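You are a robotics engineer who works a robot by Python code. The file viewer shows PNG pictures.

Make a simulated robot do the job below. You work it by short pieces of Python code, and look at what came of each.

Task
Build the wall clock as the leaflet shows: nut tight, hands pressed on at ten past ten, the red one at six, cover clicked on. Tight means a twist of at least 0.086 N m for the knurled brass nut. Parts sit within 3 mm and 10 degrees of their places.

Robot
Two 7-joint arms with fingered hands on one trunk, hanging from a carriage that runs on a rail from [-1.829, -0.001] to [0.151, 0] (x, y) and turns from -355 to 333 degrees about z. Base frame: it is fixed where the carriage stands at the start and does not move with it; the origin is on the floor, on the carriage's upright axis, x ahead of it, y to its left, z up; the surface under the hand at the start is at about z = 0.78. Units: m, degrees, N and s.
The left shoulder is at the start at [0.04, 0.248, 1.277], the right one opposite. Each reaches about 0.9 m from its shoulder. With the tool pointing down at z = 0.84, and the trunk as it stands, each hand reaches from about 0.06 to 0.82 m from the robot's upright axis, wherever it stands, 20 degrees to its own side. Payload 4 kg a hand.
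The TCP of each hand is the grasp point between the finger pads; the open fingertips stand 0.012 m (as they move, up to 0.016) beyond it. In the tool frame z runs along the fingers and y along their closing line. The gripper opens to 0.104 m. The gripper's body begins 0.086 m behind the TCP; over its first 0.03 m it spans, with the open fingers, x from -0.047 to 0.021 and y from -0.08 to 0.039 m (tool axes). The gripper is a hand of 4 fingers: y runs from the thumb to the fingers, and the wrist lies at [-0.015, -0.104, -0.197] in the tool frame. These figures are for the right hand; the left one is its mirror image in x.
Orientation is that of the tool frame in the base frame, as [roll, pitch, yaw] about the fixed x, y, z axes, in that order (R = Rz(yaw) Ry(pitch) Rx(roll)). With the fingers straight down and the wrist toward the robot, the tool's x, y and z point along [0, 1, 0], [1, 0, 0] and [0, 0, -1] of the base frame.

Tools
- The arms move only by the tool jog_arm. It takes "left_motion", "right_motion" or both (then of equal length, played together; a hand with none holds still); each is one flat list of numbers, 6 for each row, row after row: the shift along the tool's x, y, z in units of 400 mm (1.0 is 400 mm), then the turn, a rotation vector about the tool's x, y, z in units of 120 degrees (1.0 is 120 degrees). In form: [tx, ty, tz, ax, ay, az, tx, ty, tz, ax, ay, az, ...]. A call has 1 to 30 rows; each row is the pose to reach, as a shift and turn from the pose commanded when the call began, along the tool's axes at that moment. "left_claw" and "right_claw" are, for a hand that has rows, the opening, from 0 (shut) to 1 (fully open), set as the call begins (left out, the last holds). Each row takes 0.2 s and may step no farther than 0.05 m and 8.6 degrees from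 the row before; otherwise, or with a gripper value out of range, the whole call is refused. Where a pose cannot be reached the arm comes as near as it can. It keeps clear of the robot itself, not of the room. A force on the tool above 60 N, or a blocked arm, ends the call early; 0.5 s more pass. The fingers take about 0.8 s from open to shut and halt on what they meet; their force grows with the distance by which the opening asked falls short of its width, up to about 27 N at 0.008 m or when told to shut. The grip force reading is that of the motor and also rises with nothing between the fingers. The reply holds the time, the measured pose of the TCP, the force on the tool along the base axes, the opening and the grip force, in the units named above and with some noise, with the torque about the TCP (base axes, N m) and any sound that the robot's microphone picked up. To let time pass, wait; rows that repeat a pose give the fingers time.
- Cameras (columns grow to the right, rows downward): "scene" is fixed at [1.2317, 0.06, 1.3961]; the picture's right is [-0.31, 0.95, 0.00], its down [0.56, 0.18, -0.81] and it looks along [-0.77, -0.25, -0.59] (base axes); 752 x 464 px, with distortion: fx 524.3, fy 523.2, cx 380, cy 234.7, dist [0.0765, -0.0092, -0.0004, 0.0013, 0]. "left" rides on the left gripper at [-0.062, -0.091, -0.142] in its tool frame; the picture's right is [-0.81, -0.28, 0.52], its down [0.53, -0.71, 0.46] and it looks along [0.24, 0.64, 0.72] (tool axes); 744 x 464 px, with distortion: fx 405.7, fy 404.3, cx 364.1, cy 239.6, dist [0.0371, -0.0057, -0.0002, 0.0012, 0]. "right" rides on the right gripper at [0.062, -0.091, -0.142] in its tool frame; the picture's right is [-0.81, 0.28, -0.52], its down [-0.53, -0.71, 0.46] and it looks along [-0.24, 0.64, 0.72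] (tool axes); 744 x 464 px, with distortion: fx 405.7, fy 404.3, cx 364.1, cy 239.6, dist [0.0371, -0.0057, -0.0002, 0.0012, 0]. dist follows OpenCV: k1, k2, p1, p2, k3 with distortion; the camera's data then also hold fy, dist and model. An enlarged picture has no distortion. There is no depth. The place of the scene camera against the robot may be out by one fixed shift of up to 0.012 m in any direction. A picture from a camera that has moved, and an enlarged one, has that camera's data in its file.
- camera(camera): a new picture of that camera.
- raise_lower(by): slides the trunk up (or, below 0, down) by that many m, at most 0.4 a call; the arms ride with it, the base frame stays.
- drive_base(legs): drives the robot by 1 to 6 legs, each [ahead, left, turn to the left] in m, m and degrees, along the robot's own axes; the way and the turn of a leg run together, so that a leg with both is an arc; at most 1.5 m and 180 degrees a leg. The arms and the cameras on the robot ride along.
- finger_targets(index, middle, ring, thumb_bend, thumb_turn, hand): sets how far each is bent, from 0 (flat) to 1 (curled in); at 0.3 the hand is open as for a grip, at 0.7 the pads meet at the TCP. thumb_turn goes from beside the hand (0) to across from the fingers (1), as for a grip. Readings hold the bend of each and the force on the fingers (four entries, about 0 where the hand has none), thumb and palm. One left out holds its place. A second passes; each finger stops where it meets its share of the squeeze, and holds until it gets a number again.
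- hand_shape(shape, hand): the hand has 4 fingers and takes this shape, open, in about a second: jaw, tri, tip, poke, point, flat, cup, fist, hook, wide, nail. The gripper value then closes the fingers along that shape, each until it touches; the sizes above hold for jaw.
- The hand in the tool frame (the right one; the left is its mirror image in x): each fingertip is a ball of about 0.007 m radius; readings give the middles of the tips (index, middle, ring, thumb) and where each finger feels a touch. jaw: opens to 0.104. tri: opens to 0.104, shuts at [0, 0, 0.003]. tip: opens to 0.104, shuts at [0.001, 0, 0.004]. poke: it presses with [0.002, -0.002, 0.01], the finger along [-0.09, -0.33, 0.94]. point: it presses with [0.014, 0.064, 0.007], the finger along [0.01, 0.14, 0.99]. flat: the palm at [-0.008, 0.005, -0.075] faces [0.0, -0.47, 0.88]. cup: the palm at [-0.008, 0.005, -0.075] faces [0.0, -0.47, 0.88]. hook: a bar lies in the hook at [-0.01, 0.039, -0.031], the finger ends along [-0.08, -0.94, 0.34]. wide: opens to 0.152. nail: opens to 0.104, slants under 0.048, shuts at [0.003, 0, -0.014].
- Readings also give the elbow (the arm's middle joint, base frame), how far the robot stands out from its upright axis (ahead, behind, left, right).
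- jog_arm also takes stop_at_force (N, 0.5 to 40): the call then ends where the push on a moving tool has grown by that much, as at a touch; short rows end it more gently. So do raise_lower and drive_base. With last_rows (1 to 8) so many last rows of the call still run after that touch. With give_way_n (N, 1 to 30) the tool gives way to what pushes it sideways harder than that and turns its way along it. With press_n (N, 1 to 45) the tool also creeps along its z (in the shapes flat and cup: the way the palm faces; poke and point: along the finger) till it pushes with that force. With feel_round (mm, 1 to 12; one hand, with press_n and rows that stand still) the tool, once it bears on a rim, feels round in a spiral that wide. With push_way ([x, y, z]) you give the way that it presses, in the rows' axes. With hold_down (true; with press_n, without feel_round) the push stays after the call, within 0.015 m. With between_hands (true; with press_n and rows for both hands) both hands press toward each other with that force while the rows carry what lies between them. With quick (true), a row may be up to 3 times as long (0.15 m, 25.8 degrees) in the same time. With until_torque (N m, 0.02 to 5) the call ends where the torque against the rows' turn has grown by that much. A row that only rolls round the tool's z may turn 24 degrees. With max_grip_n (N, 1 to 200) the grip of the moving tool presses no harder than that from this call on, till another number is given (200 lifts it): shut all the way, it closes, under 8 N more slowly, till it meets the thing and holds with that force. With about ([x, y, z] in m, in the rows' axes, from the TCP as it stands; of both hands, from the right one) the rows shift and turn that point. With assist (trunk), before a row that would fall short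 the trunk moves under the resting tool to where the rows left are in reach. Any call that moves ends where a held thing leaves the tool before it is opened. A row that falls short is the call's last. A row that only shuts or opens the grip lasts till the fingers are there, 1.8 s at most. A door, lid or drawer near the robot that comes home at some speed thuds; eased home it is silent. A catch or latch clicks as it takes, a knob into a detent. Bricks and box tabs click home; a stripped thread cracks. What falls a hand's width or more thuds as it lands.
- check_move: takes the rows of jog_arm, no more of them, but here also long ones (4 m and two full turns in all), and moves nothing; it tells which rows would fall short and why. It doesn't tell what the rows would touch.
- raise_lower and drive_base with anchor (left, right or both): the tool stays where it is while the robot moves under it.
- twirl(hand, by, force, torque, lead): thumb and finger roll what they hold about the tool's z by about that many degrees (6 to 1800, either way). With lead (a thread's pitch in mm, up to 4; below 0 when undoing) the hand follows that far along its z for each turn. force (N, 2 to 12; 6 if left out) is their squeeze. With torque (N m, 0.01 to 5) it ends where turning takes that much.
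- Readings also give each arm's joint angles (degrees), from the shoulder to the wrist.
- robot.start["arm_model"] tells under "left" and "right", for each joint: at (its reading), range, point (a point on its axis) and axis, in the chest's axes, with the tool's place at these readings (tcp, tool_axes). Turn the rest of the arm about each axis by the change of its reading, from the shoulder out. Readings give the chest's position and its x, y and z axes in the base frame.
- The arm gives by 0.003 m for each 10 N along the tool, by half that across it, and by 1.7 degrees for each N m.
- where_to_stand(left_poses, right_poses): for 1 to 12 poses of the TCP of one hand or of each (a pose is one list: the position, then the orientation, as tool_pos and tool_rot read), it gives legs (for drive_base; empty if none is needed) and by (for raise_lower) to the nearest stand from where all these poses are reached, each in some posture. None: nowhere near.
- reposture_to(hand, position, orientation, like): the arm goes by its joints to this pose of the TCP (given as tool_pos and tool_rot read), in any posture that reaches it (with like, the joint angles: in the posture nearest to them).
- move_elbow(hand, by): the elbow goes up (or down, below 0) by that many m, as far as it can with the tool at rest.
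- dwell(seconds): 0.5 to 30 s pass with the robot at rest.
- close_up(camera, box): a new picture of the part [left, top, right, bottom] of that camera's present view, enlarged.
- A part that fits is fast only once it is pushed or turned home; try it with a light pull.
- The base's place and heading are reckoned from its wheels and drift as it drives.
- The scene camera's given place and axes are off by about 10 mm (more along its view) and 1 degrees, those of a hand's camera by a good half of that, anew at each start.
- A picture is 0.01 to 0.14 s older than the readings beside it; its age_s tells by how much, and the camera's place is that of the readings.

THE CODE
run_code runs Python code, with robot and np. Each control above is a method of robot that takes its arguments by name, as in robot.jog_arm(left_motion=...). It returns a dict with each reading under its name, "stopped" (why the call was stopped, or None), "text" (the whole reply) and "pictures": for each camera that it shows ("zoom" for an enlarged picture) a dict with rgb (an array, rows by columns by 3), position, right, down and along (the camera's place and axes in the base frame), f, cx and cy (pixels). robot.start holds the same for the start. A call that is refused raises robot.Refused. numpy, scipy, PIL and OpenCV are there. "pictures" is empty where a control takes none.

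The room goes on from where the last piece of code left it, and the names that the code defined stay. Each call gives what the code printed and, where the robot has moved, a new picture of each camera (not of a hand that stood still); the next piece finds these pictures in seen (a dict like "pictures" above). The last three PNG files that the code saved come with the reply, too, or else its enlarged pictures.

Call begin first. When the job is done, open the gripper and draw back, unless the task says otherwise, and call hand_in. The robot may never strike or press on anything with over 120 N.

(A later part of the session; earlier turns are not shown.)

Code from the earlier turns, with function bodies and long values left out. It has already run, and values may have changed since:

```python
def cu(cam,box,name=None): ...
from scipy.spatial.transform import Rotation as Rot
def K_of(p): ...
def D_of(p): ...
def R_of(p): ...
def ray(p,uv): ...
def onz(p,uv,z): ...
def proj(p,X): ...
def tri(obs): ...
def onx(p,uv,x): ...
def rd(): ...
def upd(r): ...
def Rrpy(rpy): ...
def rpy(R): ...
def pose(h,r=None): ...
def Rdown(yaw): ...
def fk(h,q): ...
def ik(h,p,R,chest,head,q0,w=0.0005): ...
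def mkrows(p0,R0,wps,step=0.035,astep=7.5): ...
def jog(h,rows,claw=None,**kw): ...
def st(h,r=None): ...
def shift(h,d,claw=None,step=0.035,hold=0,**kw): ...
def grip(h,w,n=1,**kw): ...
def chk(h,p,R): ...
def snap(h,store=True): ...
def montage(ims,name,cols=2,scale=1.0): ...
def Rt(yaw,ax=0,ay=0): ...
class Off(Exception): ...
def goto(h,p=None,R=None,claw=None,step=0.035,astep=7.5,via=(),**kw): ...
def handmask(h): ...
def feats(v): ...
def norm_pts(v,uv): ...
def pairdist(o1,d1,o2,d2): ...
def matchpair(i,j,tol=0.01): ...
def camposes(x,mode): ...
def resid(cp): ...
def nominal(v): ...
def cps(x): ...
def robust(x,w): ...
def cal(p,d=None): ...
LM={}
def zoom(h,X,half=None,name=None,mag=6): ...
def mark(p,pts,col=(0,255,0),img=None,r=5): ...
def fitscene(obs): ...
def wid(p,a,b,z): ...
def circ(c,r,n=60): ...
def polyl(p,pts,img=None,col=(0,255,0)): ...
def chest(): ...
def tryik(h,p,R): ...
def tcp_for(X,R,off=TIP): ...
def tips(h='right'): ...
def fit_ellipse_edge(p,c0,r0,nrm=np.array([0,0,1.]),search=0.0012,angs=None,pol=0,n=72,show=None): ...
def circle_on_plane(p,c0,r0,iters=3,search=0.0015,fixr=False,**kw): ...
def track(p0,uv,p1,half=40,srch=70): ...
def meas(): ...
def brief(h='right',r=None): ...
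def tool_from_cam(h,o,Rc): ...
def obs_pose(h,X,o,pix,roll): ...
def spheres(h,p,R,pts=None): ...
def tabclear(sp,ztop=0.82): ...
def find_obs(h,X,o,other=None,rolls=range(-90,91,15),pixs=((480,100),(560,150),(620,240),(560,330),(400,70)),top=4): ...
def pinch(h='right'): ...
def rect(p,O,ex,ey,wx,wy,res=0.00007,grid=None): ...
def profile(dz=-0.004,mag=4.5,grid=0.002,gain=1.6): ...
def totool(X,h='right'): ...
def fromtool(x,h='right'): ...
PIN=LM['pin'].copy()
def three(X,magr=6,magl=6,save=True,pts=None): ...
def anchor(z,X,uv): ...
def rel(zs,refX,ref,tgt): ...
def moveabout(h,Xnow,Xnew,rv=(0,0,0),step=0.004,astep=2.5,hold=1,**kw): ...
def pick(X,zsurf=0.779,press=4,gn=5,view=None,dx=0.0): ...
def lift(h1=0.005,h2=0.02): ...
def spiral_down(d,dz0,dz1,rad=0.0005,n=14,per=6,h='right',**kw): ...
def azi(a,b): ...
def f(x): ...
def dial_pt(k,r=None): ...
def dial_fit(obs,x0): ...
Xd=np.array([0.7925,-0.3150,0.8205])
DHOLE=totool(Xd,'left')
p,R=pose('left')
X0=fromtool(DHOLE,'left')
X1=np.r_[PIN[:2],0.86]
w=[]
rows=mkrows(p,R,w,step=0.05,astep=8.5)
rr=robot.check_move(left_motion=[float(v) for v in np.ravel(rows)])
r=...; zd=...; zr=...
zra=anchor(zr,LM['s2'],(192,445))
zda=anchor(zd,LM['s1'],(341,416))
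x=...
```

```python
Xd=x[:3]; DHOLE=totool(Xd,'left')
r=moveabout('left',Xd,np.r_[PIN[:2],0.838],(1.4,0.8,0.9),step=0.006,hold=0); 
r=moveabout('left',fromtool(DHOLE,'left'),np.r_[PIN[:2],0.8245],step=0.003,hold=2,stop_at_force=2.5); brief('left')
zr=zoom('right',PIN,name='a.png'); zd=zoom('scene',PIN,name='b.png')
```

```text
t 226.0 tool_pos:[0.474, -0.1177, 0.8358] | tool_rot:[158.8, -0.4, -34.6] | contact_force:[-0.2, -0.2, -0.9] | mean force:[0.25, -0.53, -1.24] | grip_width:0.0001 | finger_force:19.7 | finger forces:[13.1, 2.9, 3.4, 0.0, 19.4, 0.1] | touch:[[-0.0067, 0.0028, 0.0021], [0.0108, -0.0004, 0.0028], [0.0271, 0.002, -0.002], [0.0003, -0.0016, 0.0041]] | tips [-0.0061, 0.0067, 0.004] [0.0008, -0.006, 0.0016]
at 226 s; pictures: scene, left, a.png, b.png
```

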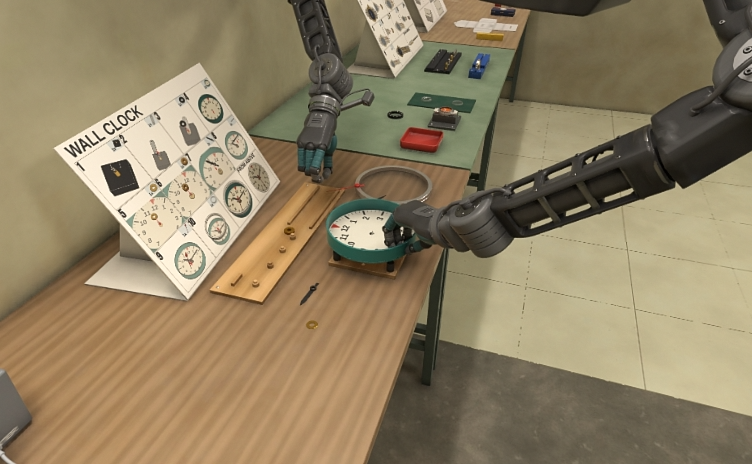

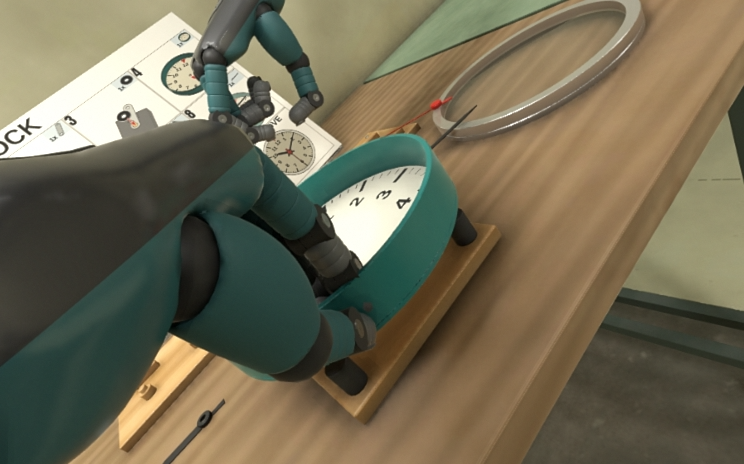

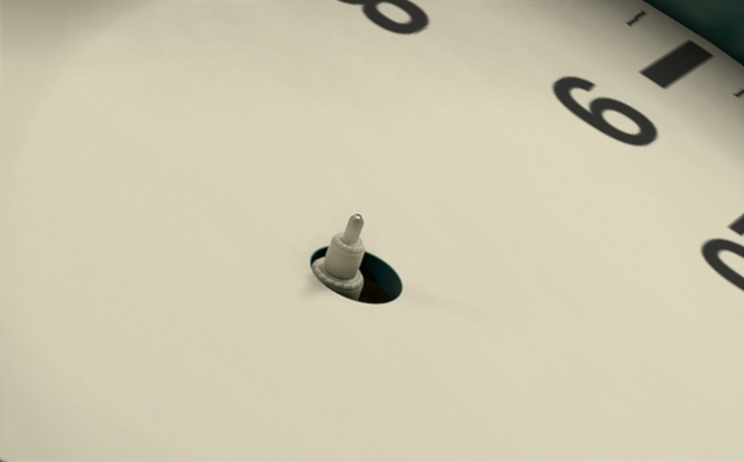

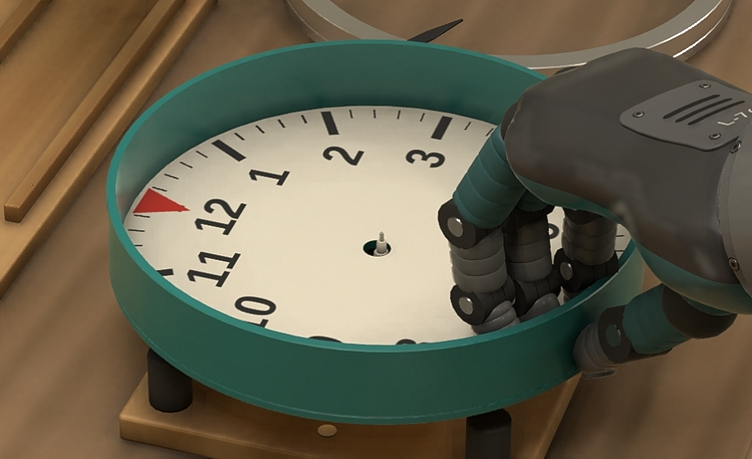

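```python
Xh=rel([zr,zd],PIN,[(357,217),(381.5,233)],[(356.5,275),(376,248)])
d=PIN-Xh; d[2]=-0.002
r=shift('left',d,step=0.001,hold=2); brief('left')
zr=zoom('right',PIN,name='a.png'); zd=zoom('scene',PIN,name='b.png')
```

```text
rel mm [-0.15 -1.9  -6.26] res [0.01 0.01]
t 227.2 tool_pos:[0.4757, -0.1165, 0.8316] | tool_rot:[158.8, -0.3, -34.3] | contact_force:[-0.8, -0.1, -0.7] | mean force:[0.21, -0.54, -0.88] | grip_width:0.0001 | finger_force:20.1 | finger forces:[14.0, 2.9, 2.8, 0.0, 18.9, 0.0] | touch:[[-0.0066, 0.0021, 0.0027], [0.0109, -0.0012, 0.0023], [0.0279, 0.0015, -0.0017], [0.0006, -0.0016, 0.0035]] | tips [-0.0076, 0.0057, 0.0037] [-0.0003, -0.0065, 0.0025]
at 227 s; pictures: scene, a.png, b.png
```

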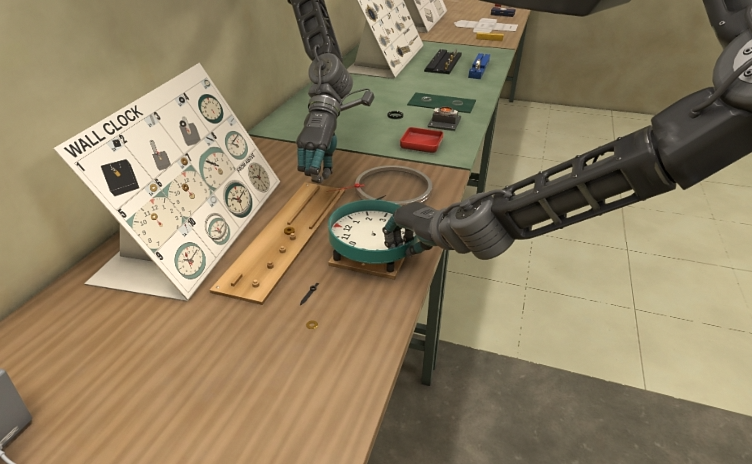

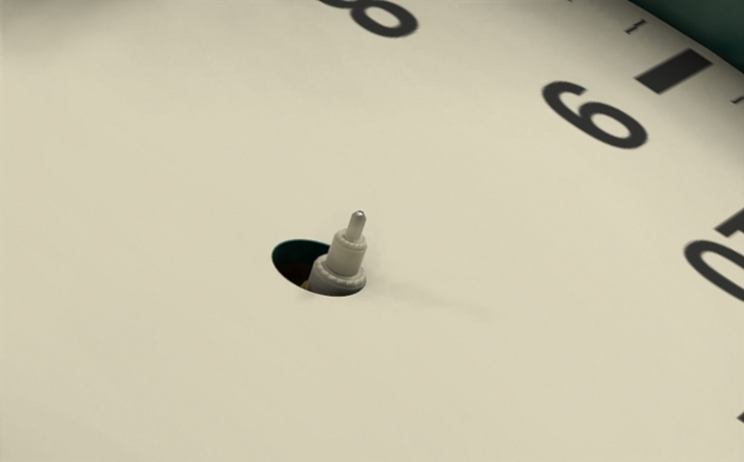

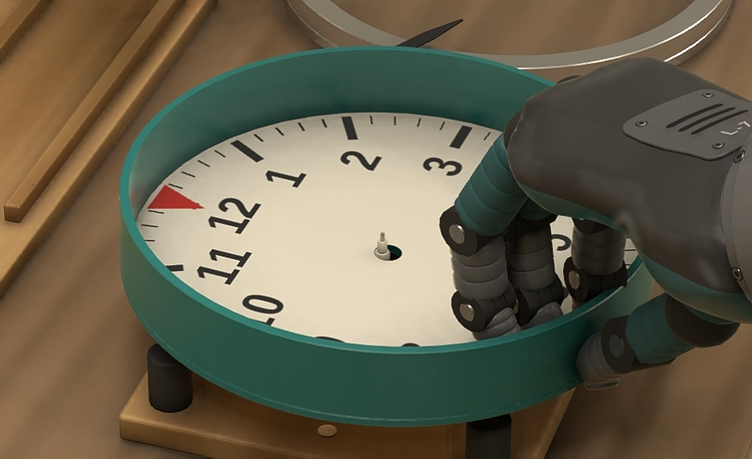

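```python
zra=anchor(zr,PIN,(359,214)); zda=anchor(zd,PIN,(382.5,233))
x=dial_fit([(zda,{0:(388,253),1:(260,159),2:(352,139),3:(455,147),11:(183,268)}),(zra,{0:(318,268),9:(649,86)})],[0.44,-0.195,0.82,0,0,-1.57])
print((x[:3]-PIN)*1000)
Xh=rel([zr,zd],PIN,[(359,214),(382.5,233)],[(318,268),(388,253)])
upd(robot.dwell(seconds=1)); brief('left'); print(rd()['left_ft_torque'])
zr=zoom('right',PIN,mag=2,name='a.png'); zd=zoom('scene',PIN,name='b.png')
```

```text
dial c [ 0.4406 -0.1937  0.8214] tilt xy [-2.2497 -0.2375] 12 at -92.06990359478704 rms 0.8776742915286053
[-1.1482  1.49   -7.807 ]
rel mm [-0.99  1.58 -7.99] res [0.08 0.08]
t 228.2 tool_pos:[0.4765, -0.1167, 0.8336] | tool_rot:[158.9, -0.3, -34.7] | contact_force:[-0.5, -0.3, -0.5] | mean force:[0.17, -0.22, -0.84] | grip_width:0.0001 | finger_force:20.5 | finger forces:[12.7, 3.1, 2.5, 0.0, 18.4, 0.1] | touch:[[-0.005, 0.0015, 0.0015], [0.0095, -0.0007, 0.0016], [0.0285, 0.0018, -0.0021], [0.0022, -0.0013, 0.004]] | tips [-0.0049, 0.0059, 0.0042] [0.0009, -0.0068, 0.0019]
[0.05, -0.03, 0.0]
at 228 s; pictures: scene, a.png, b.png
```

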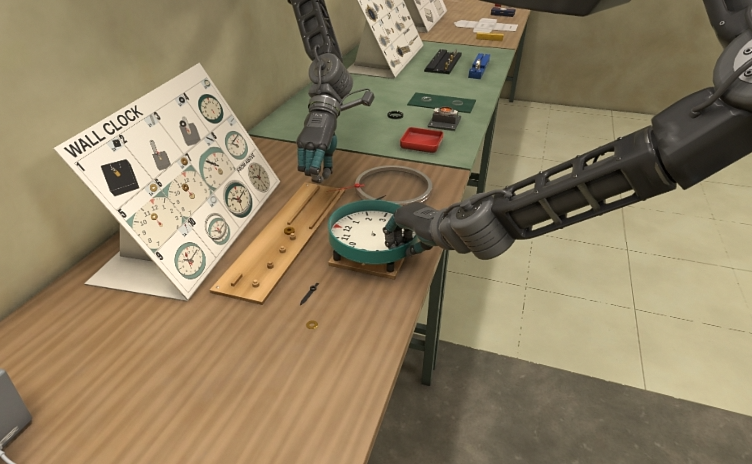

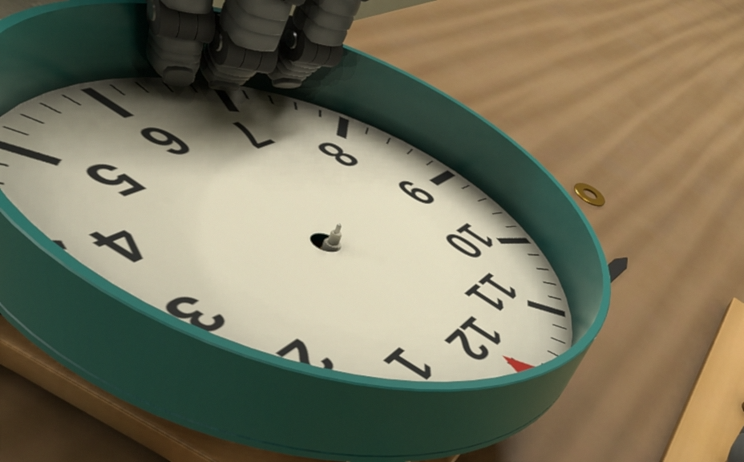

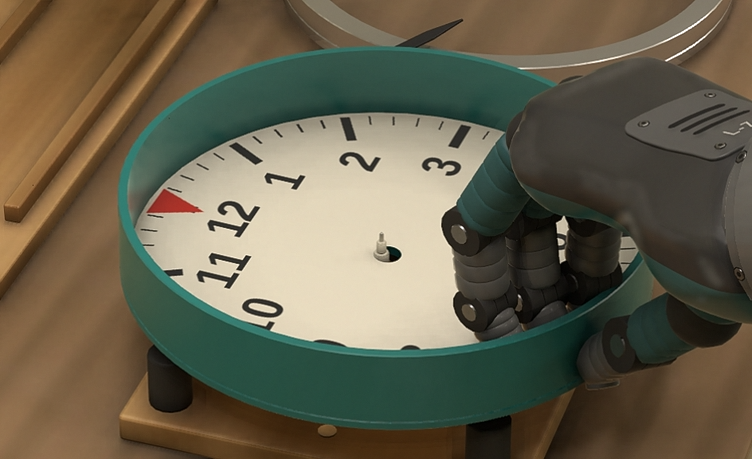

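```python
r=shift('left',(0.0008,-0.0015,0),step=0.0006,hold=3); brief('left')
zr=zoom('right',PIN,name='a.png'); zd=zoom('scene',PIN,name='b.png')
```

```text
t 229.5 tool_pos:[0.4769, -0.1168, 0.8323] | tool_rot:[158.9, -0.3, -34.7] | contact_force:[0.2, -0.2, -0.5] | mean force:[-0.03, -0.28, -0.57] | grip_width:0.0001 | finger_force:20.1 | finger forces:[12.9, 3.0, 2.5, 0.1, 18.4, 0.1] | touch:[[-0.005, 0.0019, 0.002], [0.0098, -0.0006, 0.0023], [0.0291, 0.0018, -0.0019], [0.0025, -0.0027, 0.0047]] | tips [-0.0049, 0.0059, 0.0042] [0.0009, -0.0068, 0.0019]
at 230 s; pictures: scene, a.png, b.png
```

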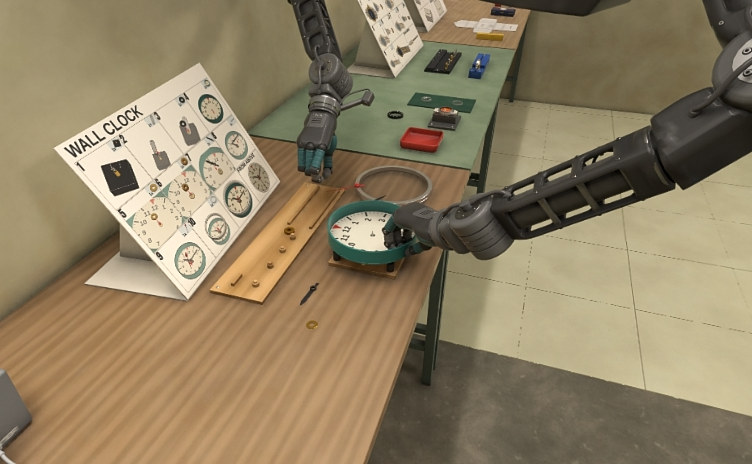

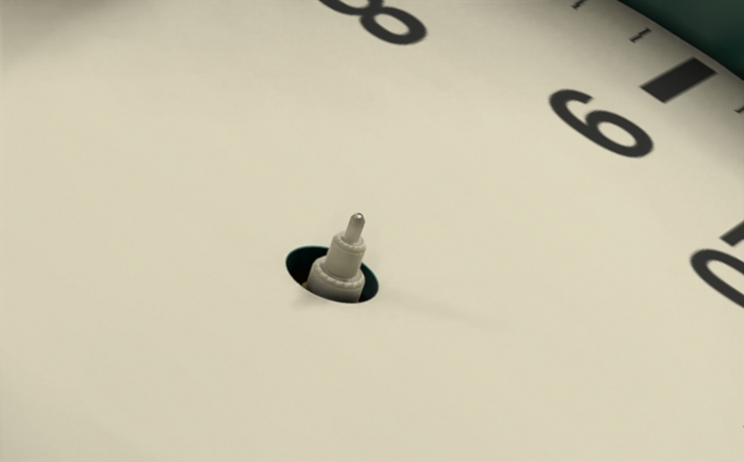

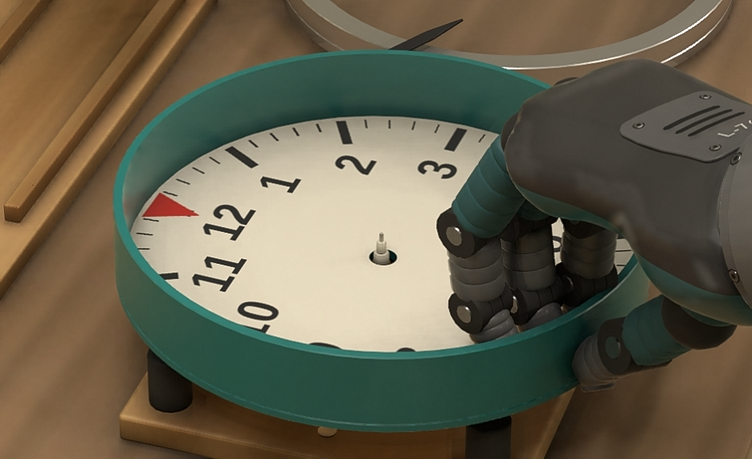

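```python
Xh=rel([zr,zd],PIN,[(358,216),(381.5,233)],[(332.5,274),(383,257)])
d=PIN-Xh
r=spiral_down(d,0,-0.003,rad=0.0006,n=12,h='left',stop_at_force=3); upd(robot.dwell(seconds=0.5)); brief('left')
zr=zoom('right',PIN,name='a.png'); zd=zoom('scene',PIN,name='b.png')
```

```text
rel mm [ 0.63  0.72 -8.65] res [0.03 0.03]
t 233.2 tool_pos:[0.4755, -0.1185, 0.83] | tool_rot:[158.9, -0.3, -34.7] | contact_force:[-0.3, 0.3, -2.1] | mean force:[-0.03, 0.47, -1.03] | grip_width:0.0001 | finger_force:20.1 | finger forces:[12.7, 2.7, 2.4, 0.0, 17.6, 0.0] | touch:[[-0.0037, 0.0032, 0.0025], [0.0091, 0.0009, 0.0017], [0.0277, 0.002, -0.0019], [0.002, -0.0016, 0.0036]] | tips [-0.0035, 0.0057, 0.0026] [0.0011, -0.0067, 0.0025]
at 233 s; pictures: scene, a.png, b.png
```

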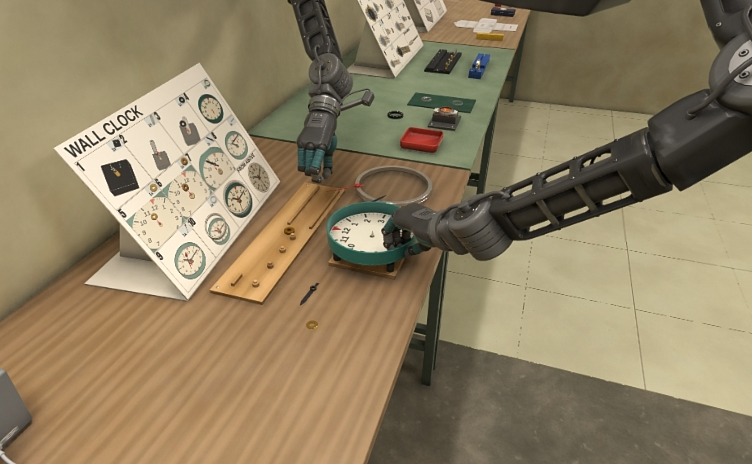

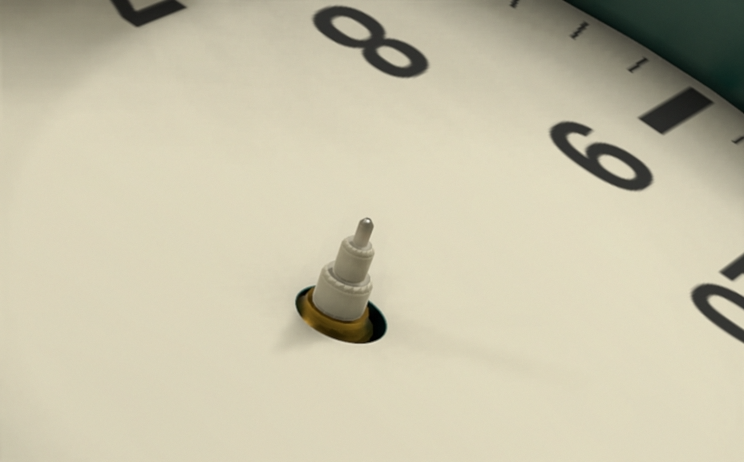

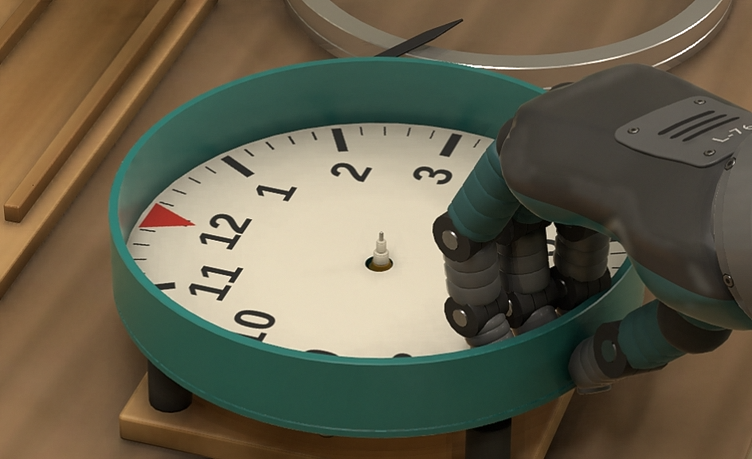

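```python
zra=anchor(zr,PIN,(358,216)); zda=anchor(zd,PIN,(381.5,233))
x=dial_fit([(zda,{0:(379,264),1:(251,173),2:(342,151),3:(445,155),11:(174,286)}),(zra,{0:(341,315),9:(651,125)})],[0.44,-0.195,0.82,0,0,-1.57])
print((x[:3]-PIN)*1000)
dy=-90-np.degrees(x[5])
r=moveabout('left',x[:3],np.r_[PIN[:2],0.8105],(-np.degrees(x[3])*0.7,-np.degrees(x[4])*0.7,dy),step=0.001,hold=2,stop_at_force=3); upd(robot.dwell(seconds=0.5)); brief('left')
zr=zoom('right',PIN,name='a.png'); zd=zoom('scene',PIN,name='b.png')
```

```text
dial c [ 0.4416 -0.1966  0.8172] tilt xy [-0.6932  0.2953] 12 at -91.43061393912059 rms 1.6549860846250788
[ -0.1015  -1.3816 -12.0537]
STOPPED: stopped in row 6 (left hand): the force on the tool changed by as much as was asked; the commanded pose now lies on the row's line, as far along as the tool got
t 235.5 tool_pos:[0.4737, -0.1173, 0.8282] | tool_rot:[159.2, -0.3, -33.8] | contact_force:[-0.1, 0.7, -1.6] | mean force:[0.25, 0.15, -1.3] | grip_width:0.0001 | finger_force:19.7 | finger forces:[12.4, 2.9, 2.6, 0.1, 17.8, 0.0] | touch:[[-0.0025, 0.0033, 0.0023], [0.0098, -0.0003, 0.0017], [0.0279, 0.0034, -0.0023], [0.0029, -0.0019, 0.0046]] | tips [-0.003, 0.0058, 0.0028] [0.0018, -0.0053, 0.0019]
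at 235 s; pictures: scene, a.png, b.png
```

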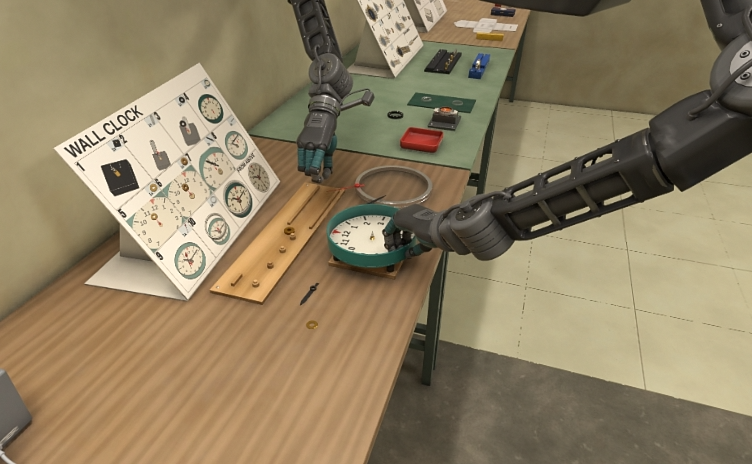

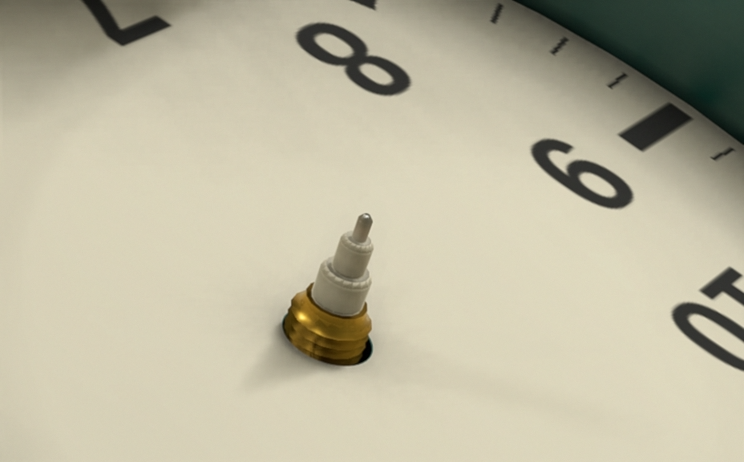

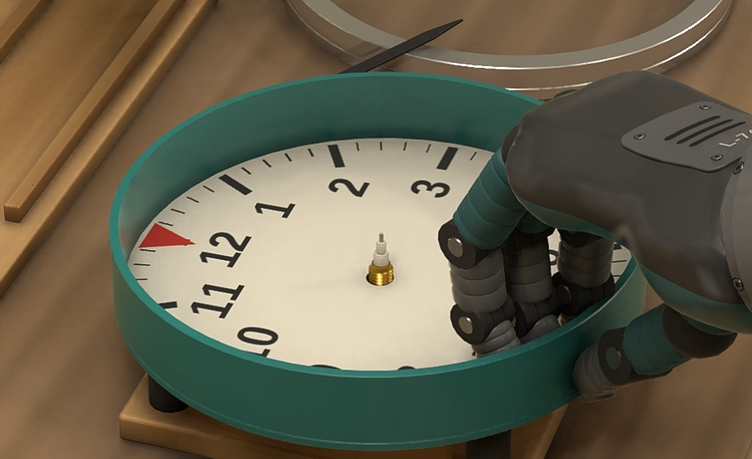

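```python
zra=anchor(zr,PIN,(358,216)); zda=anchor(zd,PIN,(381.5,233))
x=dial_fit([(zda,{0:(380,278),1:(248,192),2:(340,167),3:(444,168),11:(176,305)}),(zra,{0:(327,338),9:(631,141)})],[0.44,-0.195,0.82,0,0,-1.57])
r=shift('left',(0,0,-0.005),step=0.0007,stop_at_force=3); upd(robot.dwell(seconds=0.5)); brief('left')
zr=zoom('right',PIN-[0,0,0.012],name='a.png'); zd=zoom('scene',PIN-[0,0,0.012],name='b.png')
```

```text
dial c [ 0.4426 -0.1958  0.8127] tilt xy [0.8302 0.1389] 12 at -90.5167435016492 rms 1.1929816036363585
STOPPED: stopped in row 6 (left hand): the force on the tool changed by as much as was asked; the commanded pose now lies on the row's line, as far along as the tool got
t 237.8 tool_pos:[0.4746, -0.1176, 0.8258] | tool_rot:[159.2, -0.5, -33.6] | contact_force:[0.1, -1.4, -1.3] | mean force:[0.85, -1.41, -0.7] | grip_width:0.0 | finger_force:20.3 | finger forces:[18.0, 2.0, 2.4, 0.1, 19.8, 0.0] | touch:[[-0.0121, 0.0022, 0.0029], [0.0102, -0.0009, 0.0019], [0.0308, 0.0026, -0.0032], [-0.0004, -0.0033, 0.0032]] | tips [-0.0114, 0.0059, 0.0037] [-0.0023, -0.007, 0.0028]
at 238 s; pictures: scene, a.png, b.png
```

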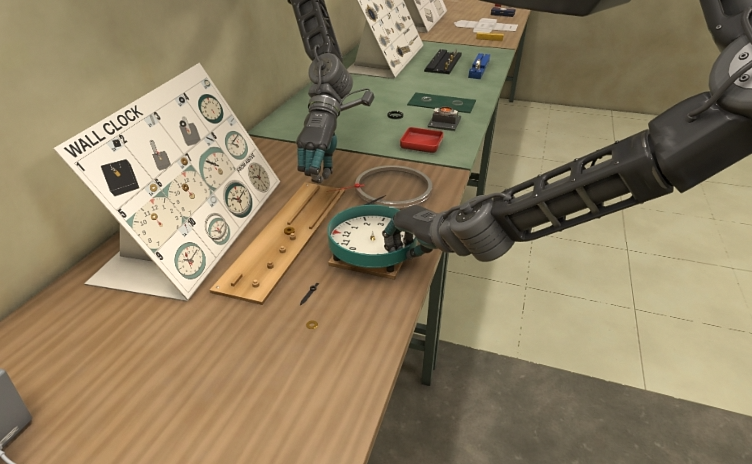

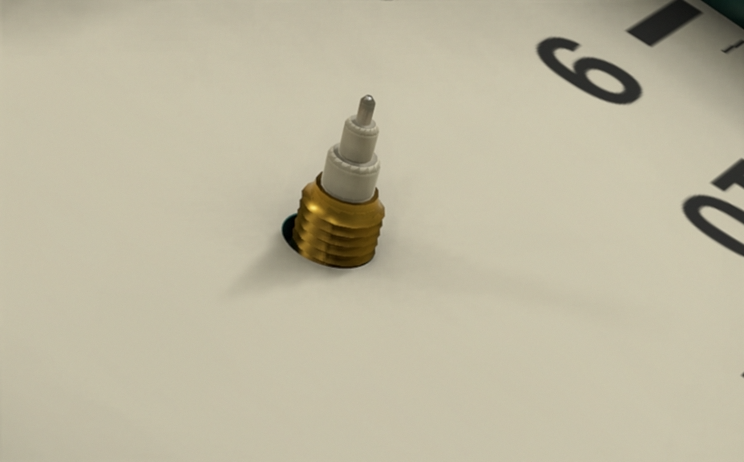

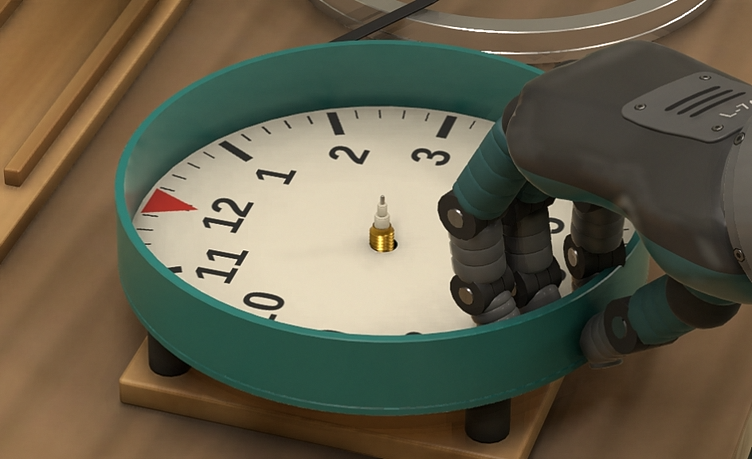

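```python
r=grip('left',0.018,4); brief('left')
r=shift('left',(0.003,0.005,0.06),step=0.008); brief('left')
goto('left',(0.55,-0.04,0.91),Rt(0,-15,0)); upd(robot.dwell(seconds=0.5))
zr=zoom('right',PIN-[0,0,0.018],mag=2,name='a.png'); zd=zoom('scene',PIN-[0,0,0.018],mag=5,name='b.png'); zl=zoom('left',PIN-[0,0,0.018],mag=2.4,name='c.png')
```

```text
t 239.7 tool_pos:[0.4744, -0.1163, 0.8254] | tool_rot:[159.1, -0.5, -33.7] | contact_force:[0.2, -0.1, 0.5] | mean force:[0.13, -0.47, -0.38] | grip_width:0.0166 | finger_force:0.1 | finger forces:[0.0, 0.1, 0.0, 0.0, 0.0, 0.0] | tips [-0.0056, 0.0155, 0.005] [-0.0015, -0.0174, 0.003]
t 241.7 tool_pos:[0.4782, -0.1128, 0.8852] | tool_rot:[159.1, -0.5, -33.7] | contact_force:[0.7, 0.2, -0.1] | grip_width:0.0166 | finger_force:0.1 | finger forces:[0.0, 0.1, 0.1, 0.0, 0.1, 0.0] | tips [-0.0056, 0.0155, 0.005] [-0.0015, -0.0174, 0.003]
at 244 s; pictures: scene, left, a.png, b.png, c.png
```

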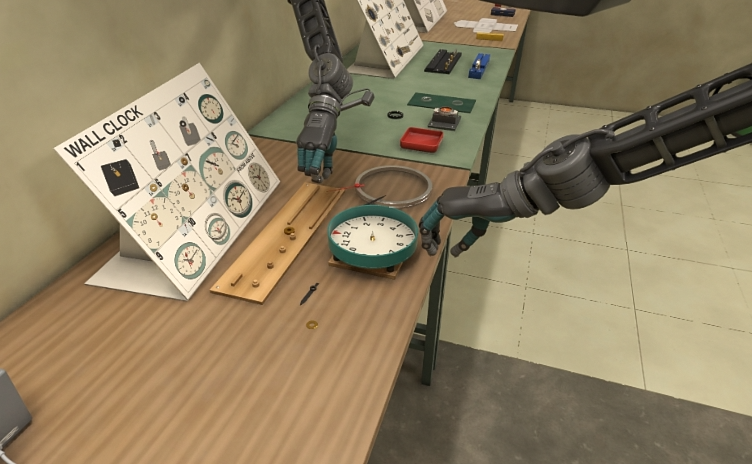

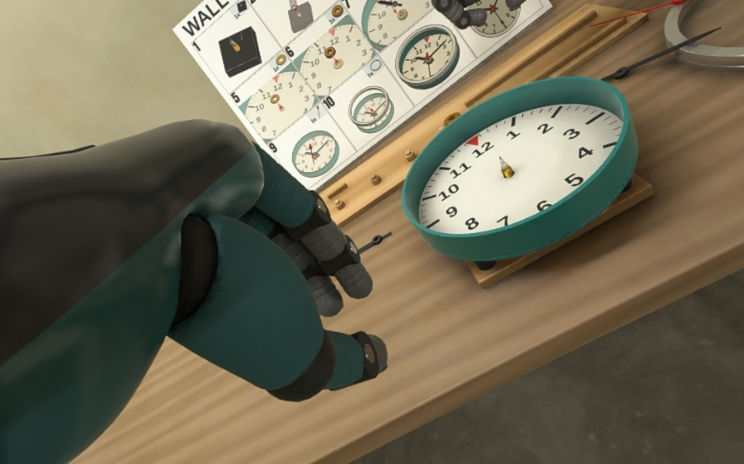

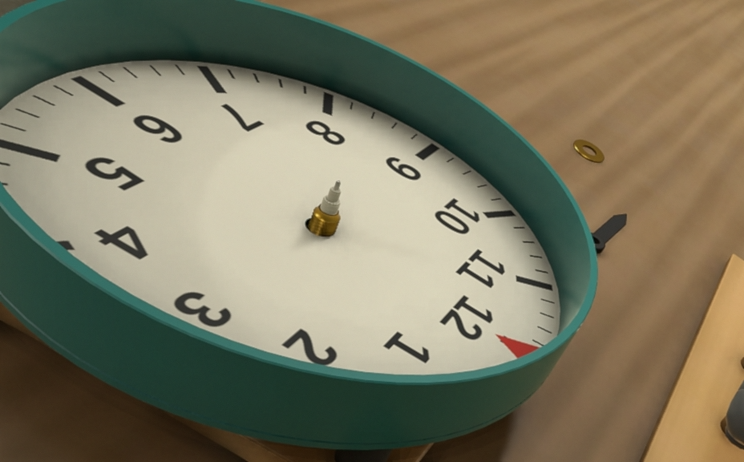

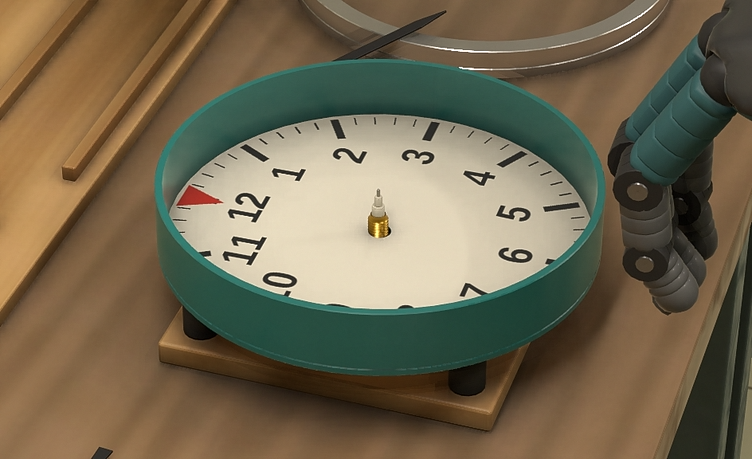

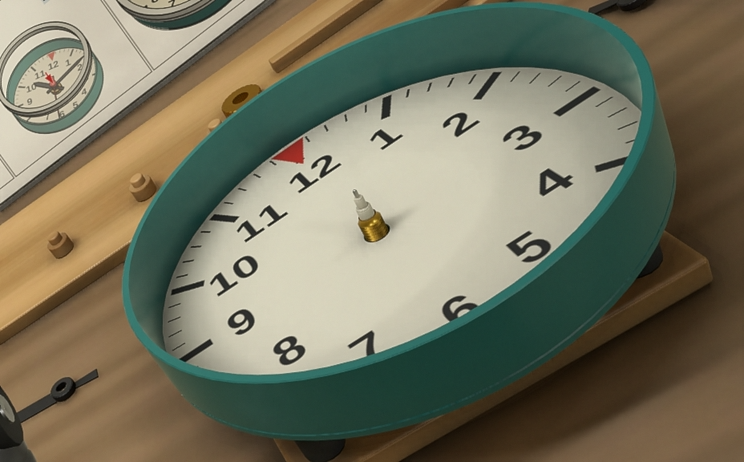

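```python
zra=anchor(zr,PIN,(338,182)); zda=anchor(zd,PIN,(378.5,189)); zla=anchor(zl,PIN,(354.5,191))
x=dial_fit([(zda,{1:(265,159),2:(342,138),3:(427,140),4:(500,167),5:(543,209),11:(210,254)}),(zra,{5:(58,158),6:(120,104),7:(221,92),8:(327,113),9:(420,158),10:(485,215),11:(518,278)}),(zla,{1:(385,118),2:(478,98),3:(557,113),4:(595,170),9:(211,342),10:(204,285),11:(237,220)})],[0.44,-0.195,0.81,0,0,-1.57])
upd(robot.hand_shape(shape='nail',hand='left')); grip('left',0.02)
oth=spheres('right',np.r_[PIN[:2],0.805],Rdown(90))+[(np.r_[PIN[:2],0.79],0.09)]
res=find_obs('left',(PIN[0],PIN[1],0.818),(0.44,0.04,0.94),oth,pixs=((560,150),(620,240)))
```

```text
dial c [ 0.4418 -0.1944  0.8104] tilt xy [-0.11   0.026] 12 at -88.61880019522447 rms 1.4575465001104095
18 ((560, 150), 30, np.float64(0.073), np.float64(0.066)) [ 0.5412 -0.0798  0.8567] [154.  -4.  14.] [ 39.  61. -98. 114. -58. -24. 106.]
22 ((560, 150), 45, np.float64(0.094), np.float64(0.07)) [ 0.5426 -0.0921  0.8804] [152. -17.   8.] [  58.   58. -119.  117.  -62.  -33.  103.]
25 ((560, 150), 15, np.float64(0.051), np.float64(0.062)) [ 0.5329 -0.0682  0.8342] [158.   9.  22.] [  50.   59. -113.  112.  -59.  -27.  127.]
28 ((620, 240), 30, np.float64(0.096), np.float64(0.075)) [ 0.5418 -0.0971  0.8915] [141.  -4.  14.] [  59.   57. -124.  113.  -82.  -42.  135.]
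at 247 s; pictures: scene
```

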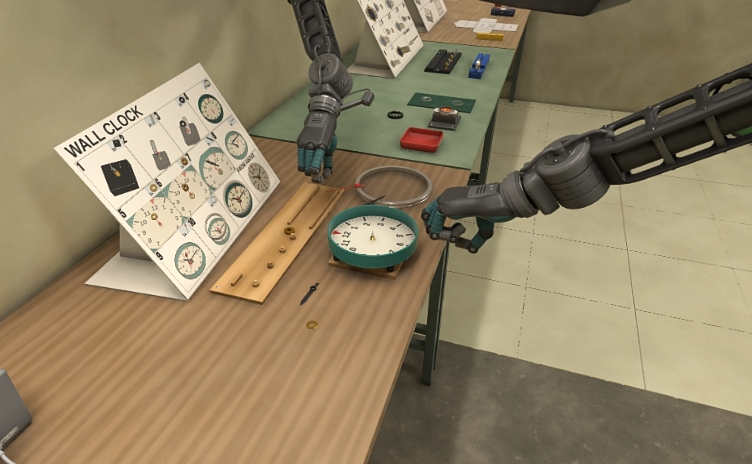

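```python
pL,RL=obs_pose('left',(PIN[0],PIN[1],0.818),(0.44,0.04,0.94),(560,150),30)
goto('left',pL+[0,0.005,0],RL); st('left')
R=Rt(90,-1.5,0); W=np.array([0.659,-0.227,0.7805])
tryik('right',tcp_for(W+[0,0,0.006],R),R)
goto('right',(0.45,-0.30,0.885),R,claw=0.023/0.104)
goto('right',tcp_for((W[0],W[1]-0.01,0.87),R),R)
goto('right',tcp_for((W[0],W[1],0.803),R),R,step=0.02); upd(robot.dwell(seconds=0.5)); st('right'); print(pinch())
zs=three(W+[0,0,0.006],magr=5,magl=6,pts=[W,pinch()])
```

```text
left t 248.1 pos [0.5401, -0.0764, 0.8566] rot [154.6, -3.7, 14.7] F [0.7, 0.1, 0.1] w 0.0202 gf 0.1 ff [0.0, 0.0, 0.0, 0.0, 0.0, 0.0] q [35.5, 62.0, -94.5, 114.7, -56.7, -23.1, 103.8]
right [ 44.   8. -82.  59.  22. -36.  44.] 0.0 0.0 elbow [ 0.2528 -0.3631  1.1161] wrist [ 0.5498 -0.2449  0.9665]
right t 252.8 pos [0.661, -0.2281, 0.7872] rot [178.1, -0.2, 89.9] F [-0.19, -0.2, 0.29] w 0.0217 gf 0.0 ff [0.1, 0.1, 0.1, 0.0, 0.0, 0.0] q [45.8, 9.2, -83.3, 61.5, 22.3, -37.3, 45.5]
[ 0.6605 -0.2251  0.8017]
at 253 s; pictures: scene, right, left, a.png, b.png, c.png
```

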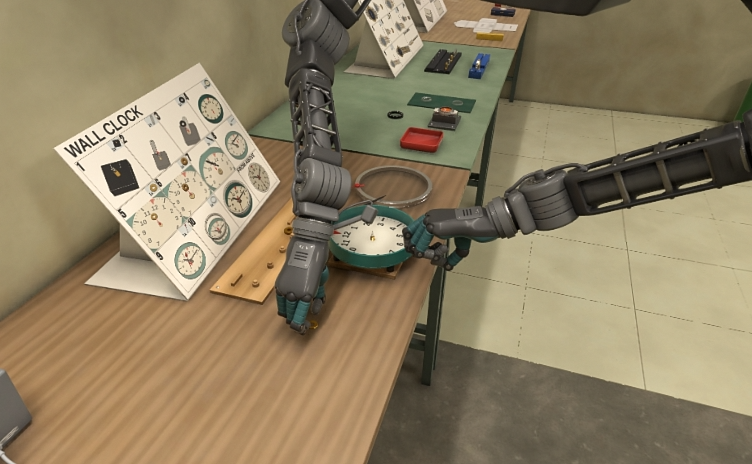

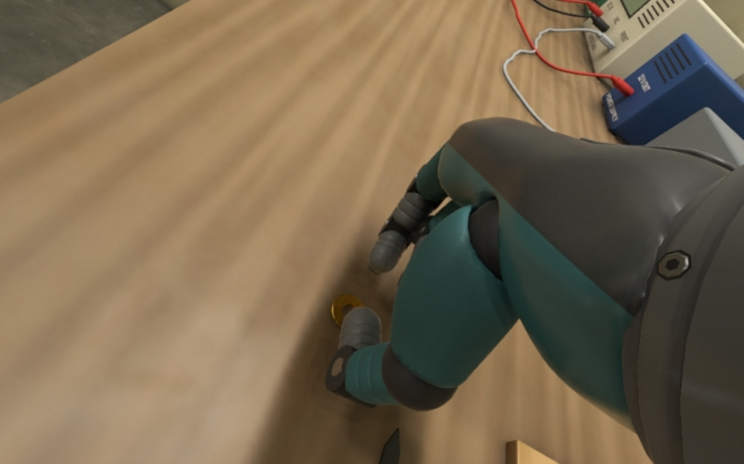

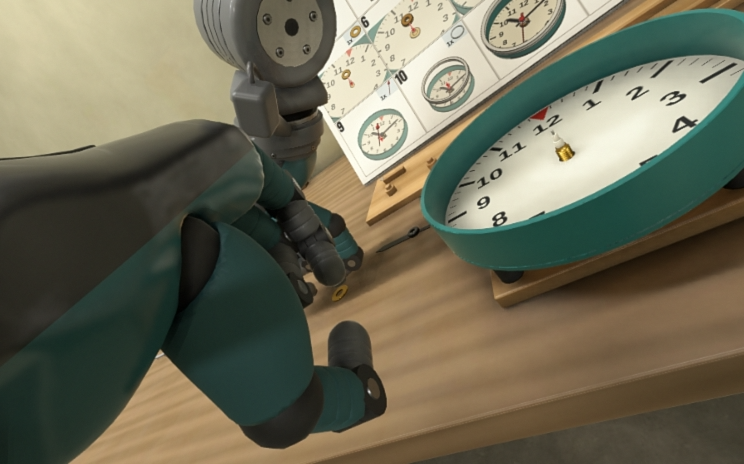

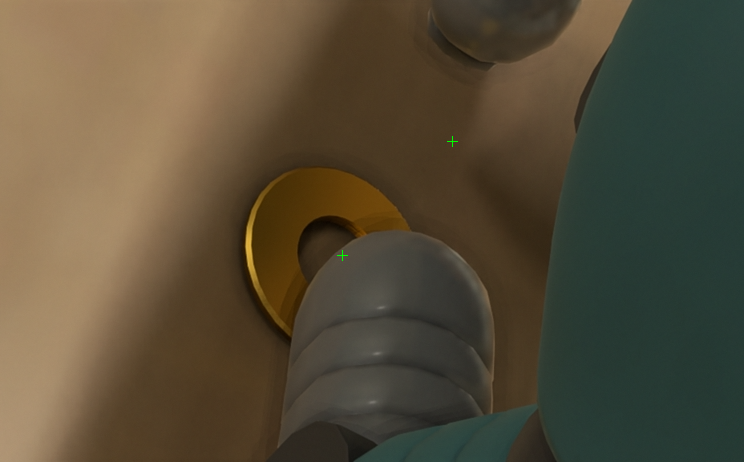

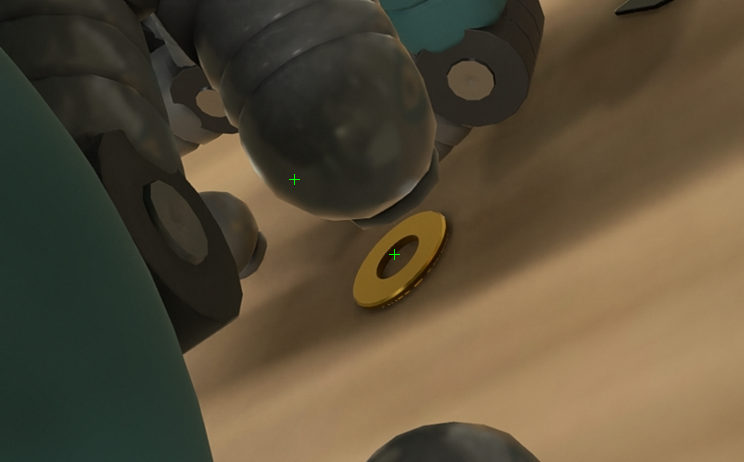

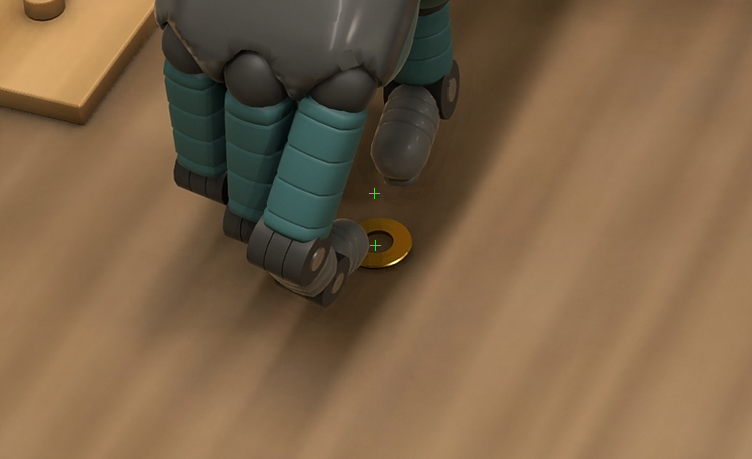

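```python
c,r_,e=circle_on_plane(zs[0],onz(zs[0],(337,255),0.7805),0.009,search=0.0008,angs=np.arange(-40,130,5)); print(c,r_,e)
c2,r2,e2=circle_on_plane(zs[0],onz(zs[0],(337,255),0.7805),0.0044,search=0.0006,fixr=True,angs=np.arange(-20,110,5)); print(c2,r2,e2)
pick(c2,press=4); ok=lift()
zs=three(pinch()-[0,0,0.006],magr=5,magl=6)
```

```text
[ 0.6581 -0.227   0.7805] 0.009044982831127509 0.00011458688426188753
[ 0.6587 -0.2266  0.7805] 0.0044 0.00010360848126806516
pinch [ 0.6581 -0.2277  0.7906] target [ 0.6587 -0.2266  0.7805]
t 255.5 tool_pos:[0.6584, -0.2307, 0.7738] | tool_rot:[178.1, -0.3, 89.9] | contact_force:[0.3, 0.3, 4.2] | mean force:[-0.52, 0.12, 2.99] | grip_width:0.0221 | finger_force:0.0 | finger forces:[0.6, 0.0, 0.0, 0.0, 3.8, 0.1] | touch:[[0.0058, 0.0143, -0.0051], None, None, [-0.0002, -0.0201, -0.008]] | tips [0.0035, 0.0185, -0.014] [0.002, -0.0186, -0.0148]
t 257.2 tool_pos:[0.6605, -0.2295, 0.7745] | tool_rot:[178.0, -0.2, 90.0] | contact_force:[-1.2, -1.4, 4.7] | mean force:[-0.19, 0.01, 4.2] | grip_width:0.0123 | finger_force:5.8 | finger forces:[7.6, 0.0, 0.0, 0.0, 6.9, 0.0] | touch:[[0.0054, 0.0084, -0.0069], None, None, [0.0035, -0.0111, -0.0083]] | tips [0.0032, 0.013, -0.013] [0.0021, -0.0147, -0.0149]
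t 260.5 tool_pos:[0.6592, -0.2317, 0.7964] | tool_rot:[178.1, -0.1, 90.0] | contact_force:[-0.5, 0.1, 0.1] | grip_width:0.0125 | finger_force:2.5 | finger forces:[3.2, 0.1, 0.0, 0.0, 3.2, 0.1] | touch:[[0.0041, 0.0089, -0.0071], None, None, [0.0036, -0.0101, -0.0081]] | tips [0.0032, 0.013, -0.013] [0.003, -0.0158, -0.0143]
at 261 s; pictures: scene, right, a.png, b.png, c.png
```

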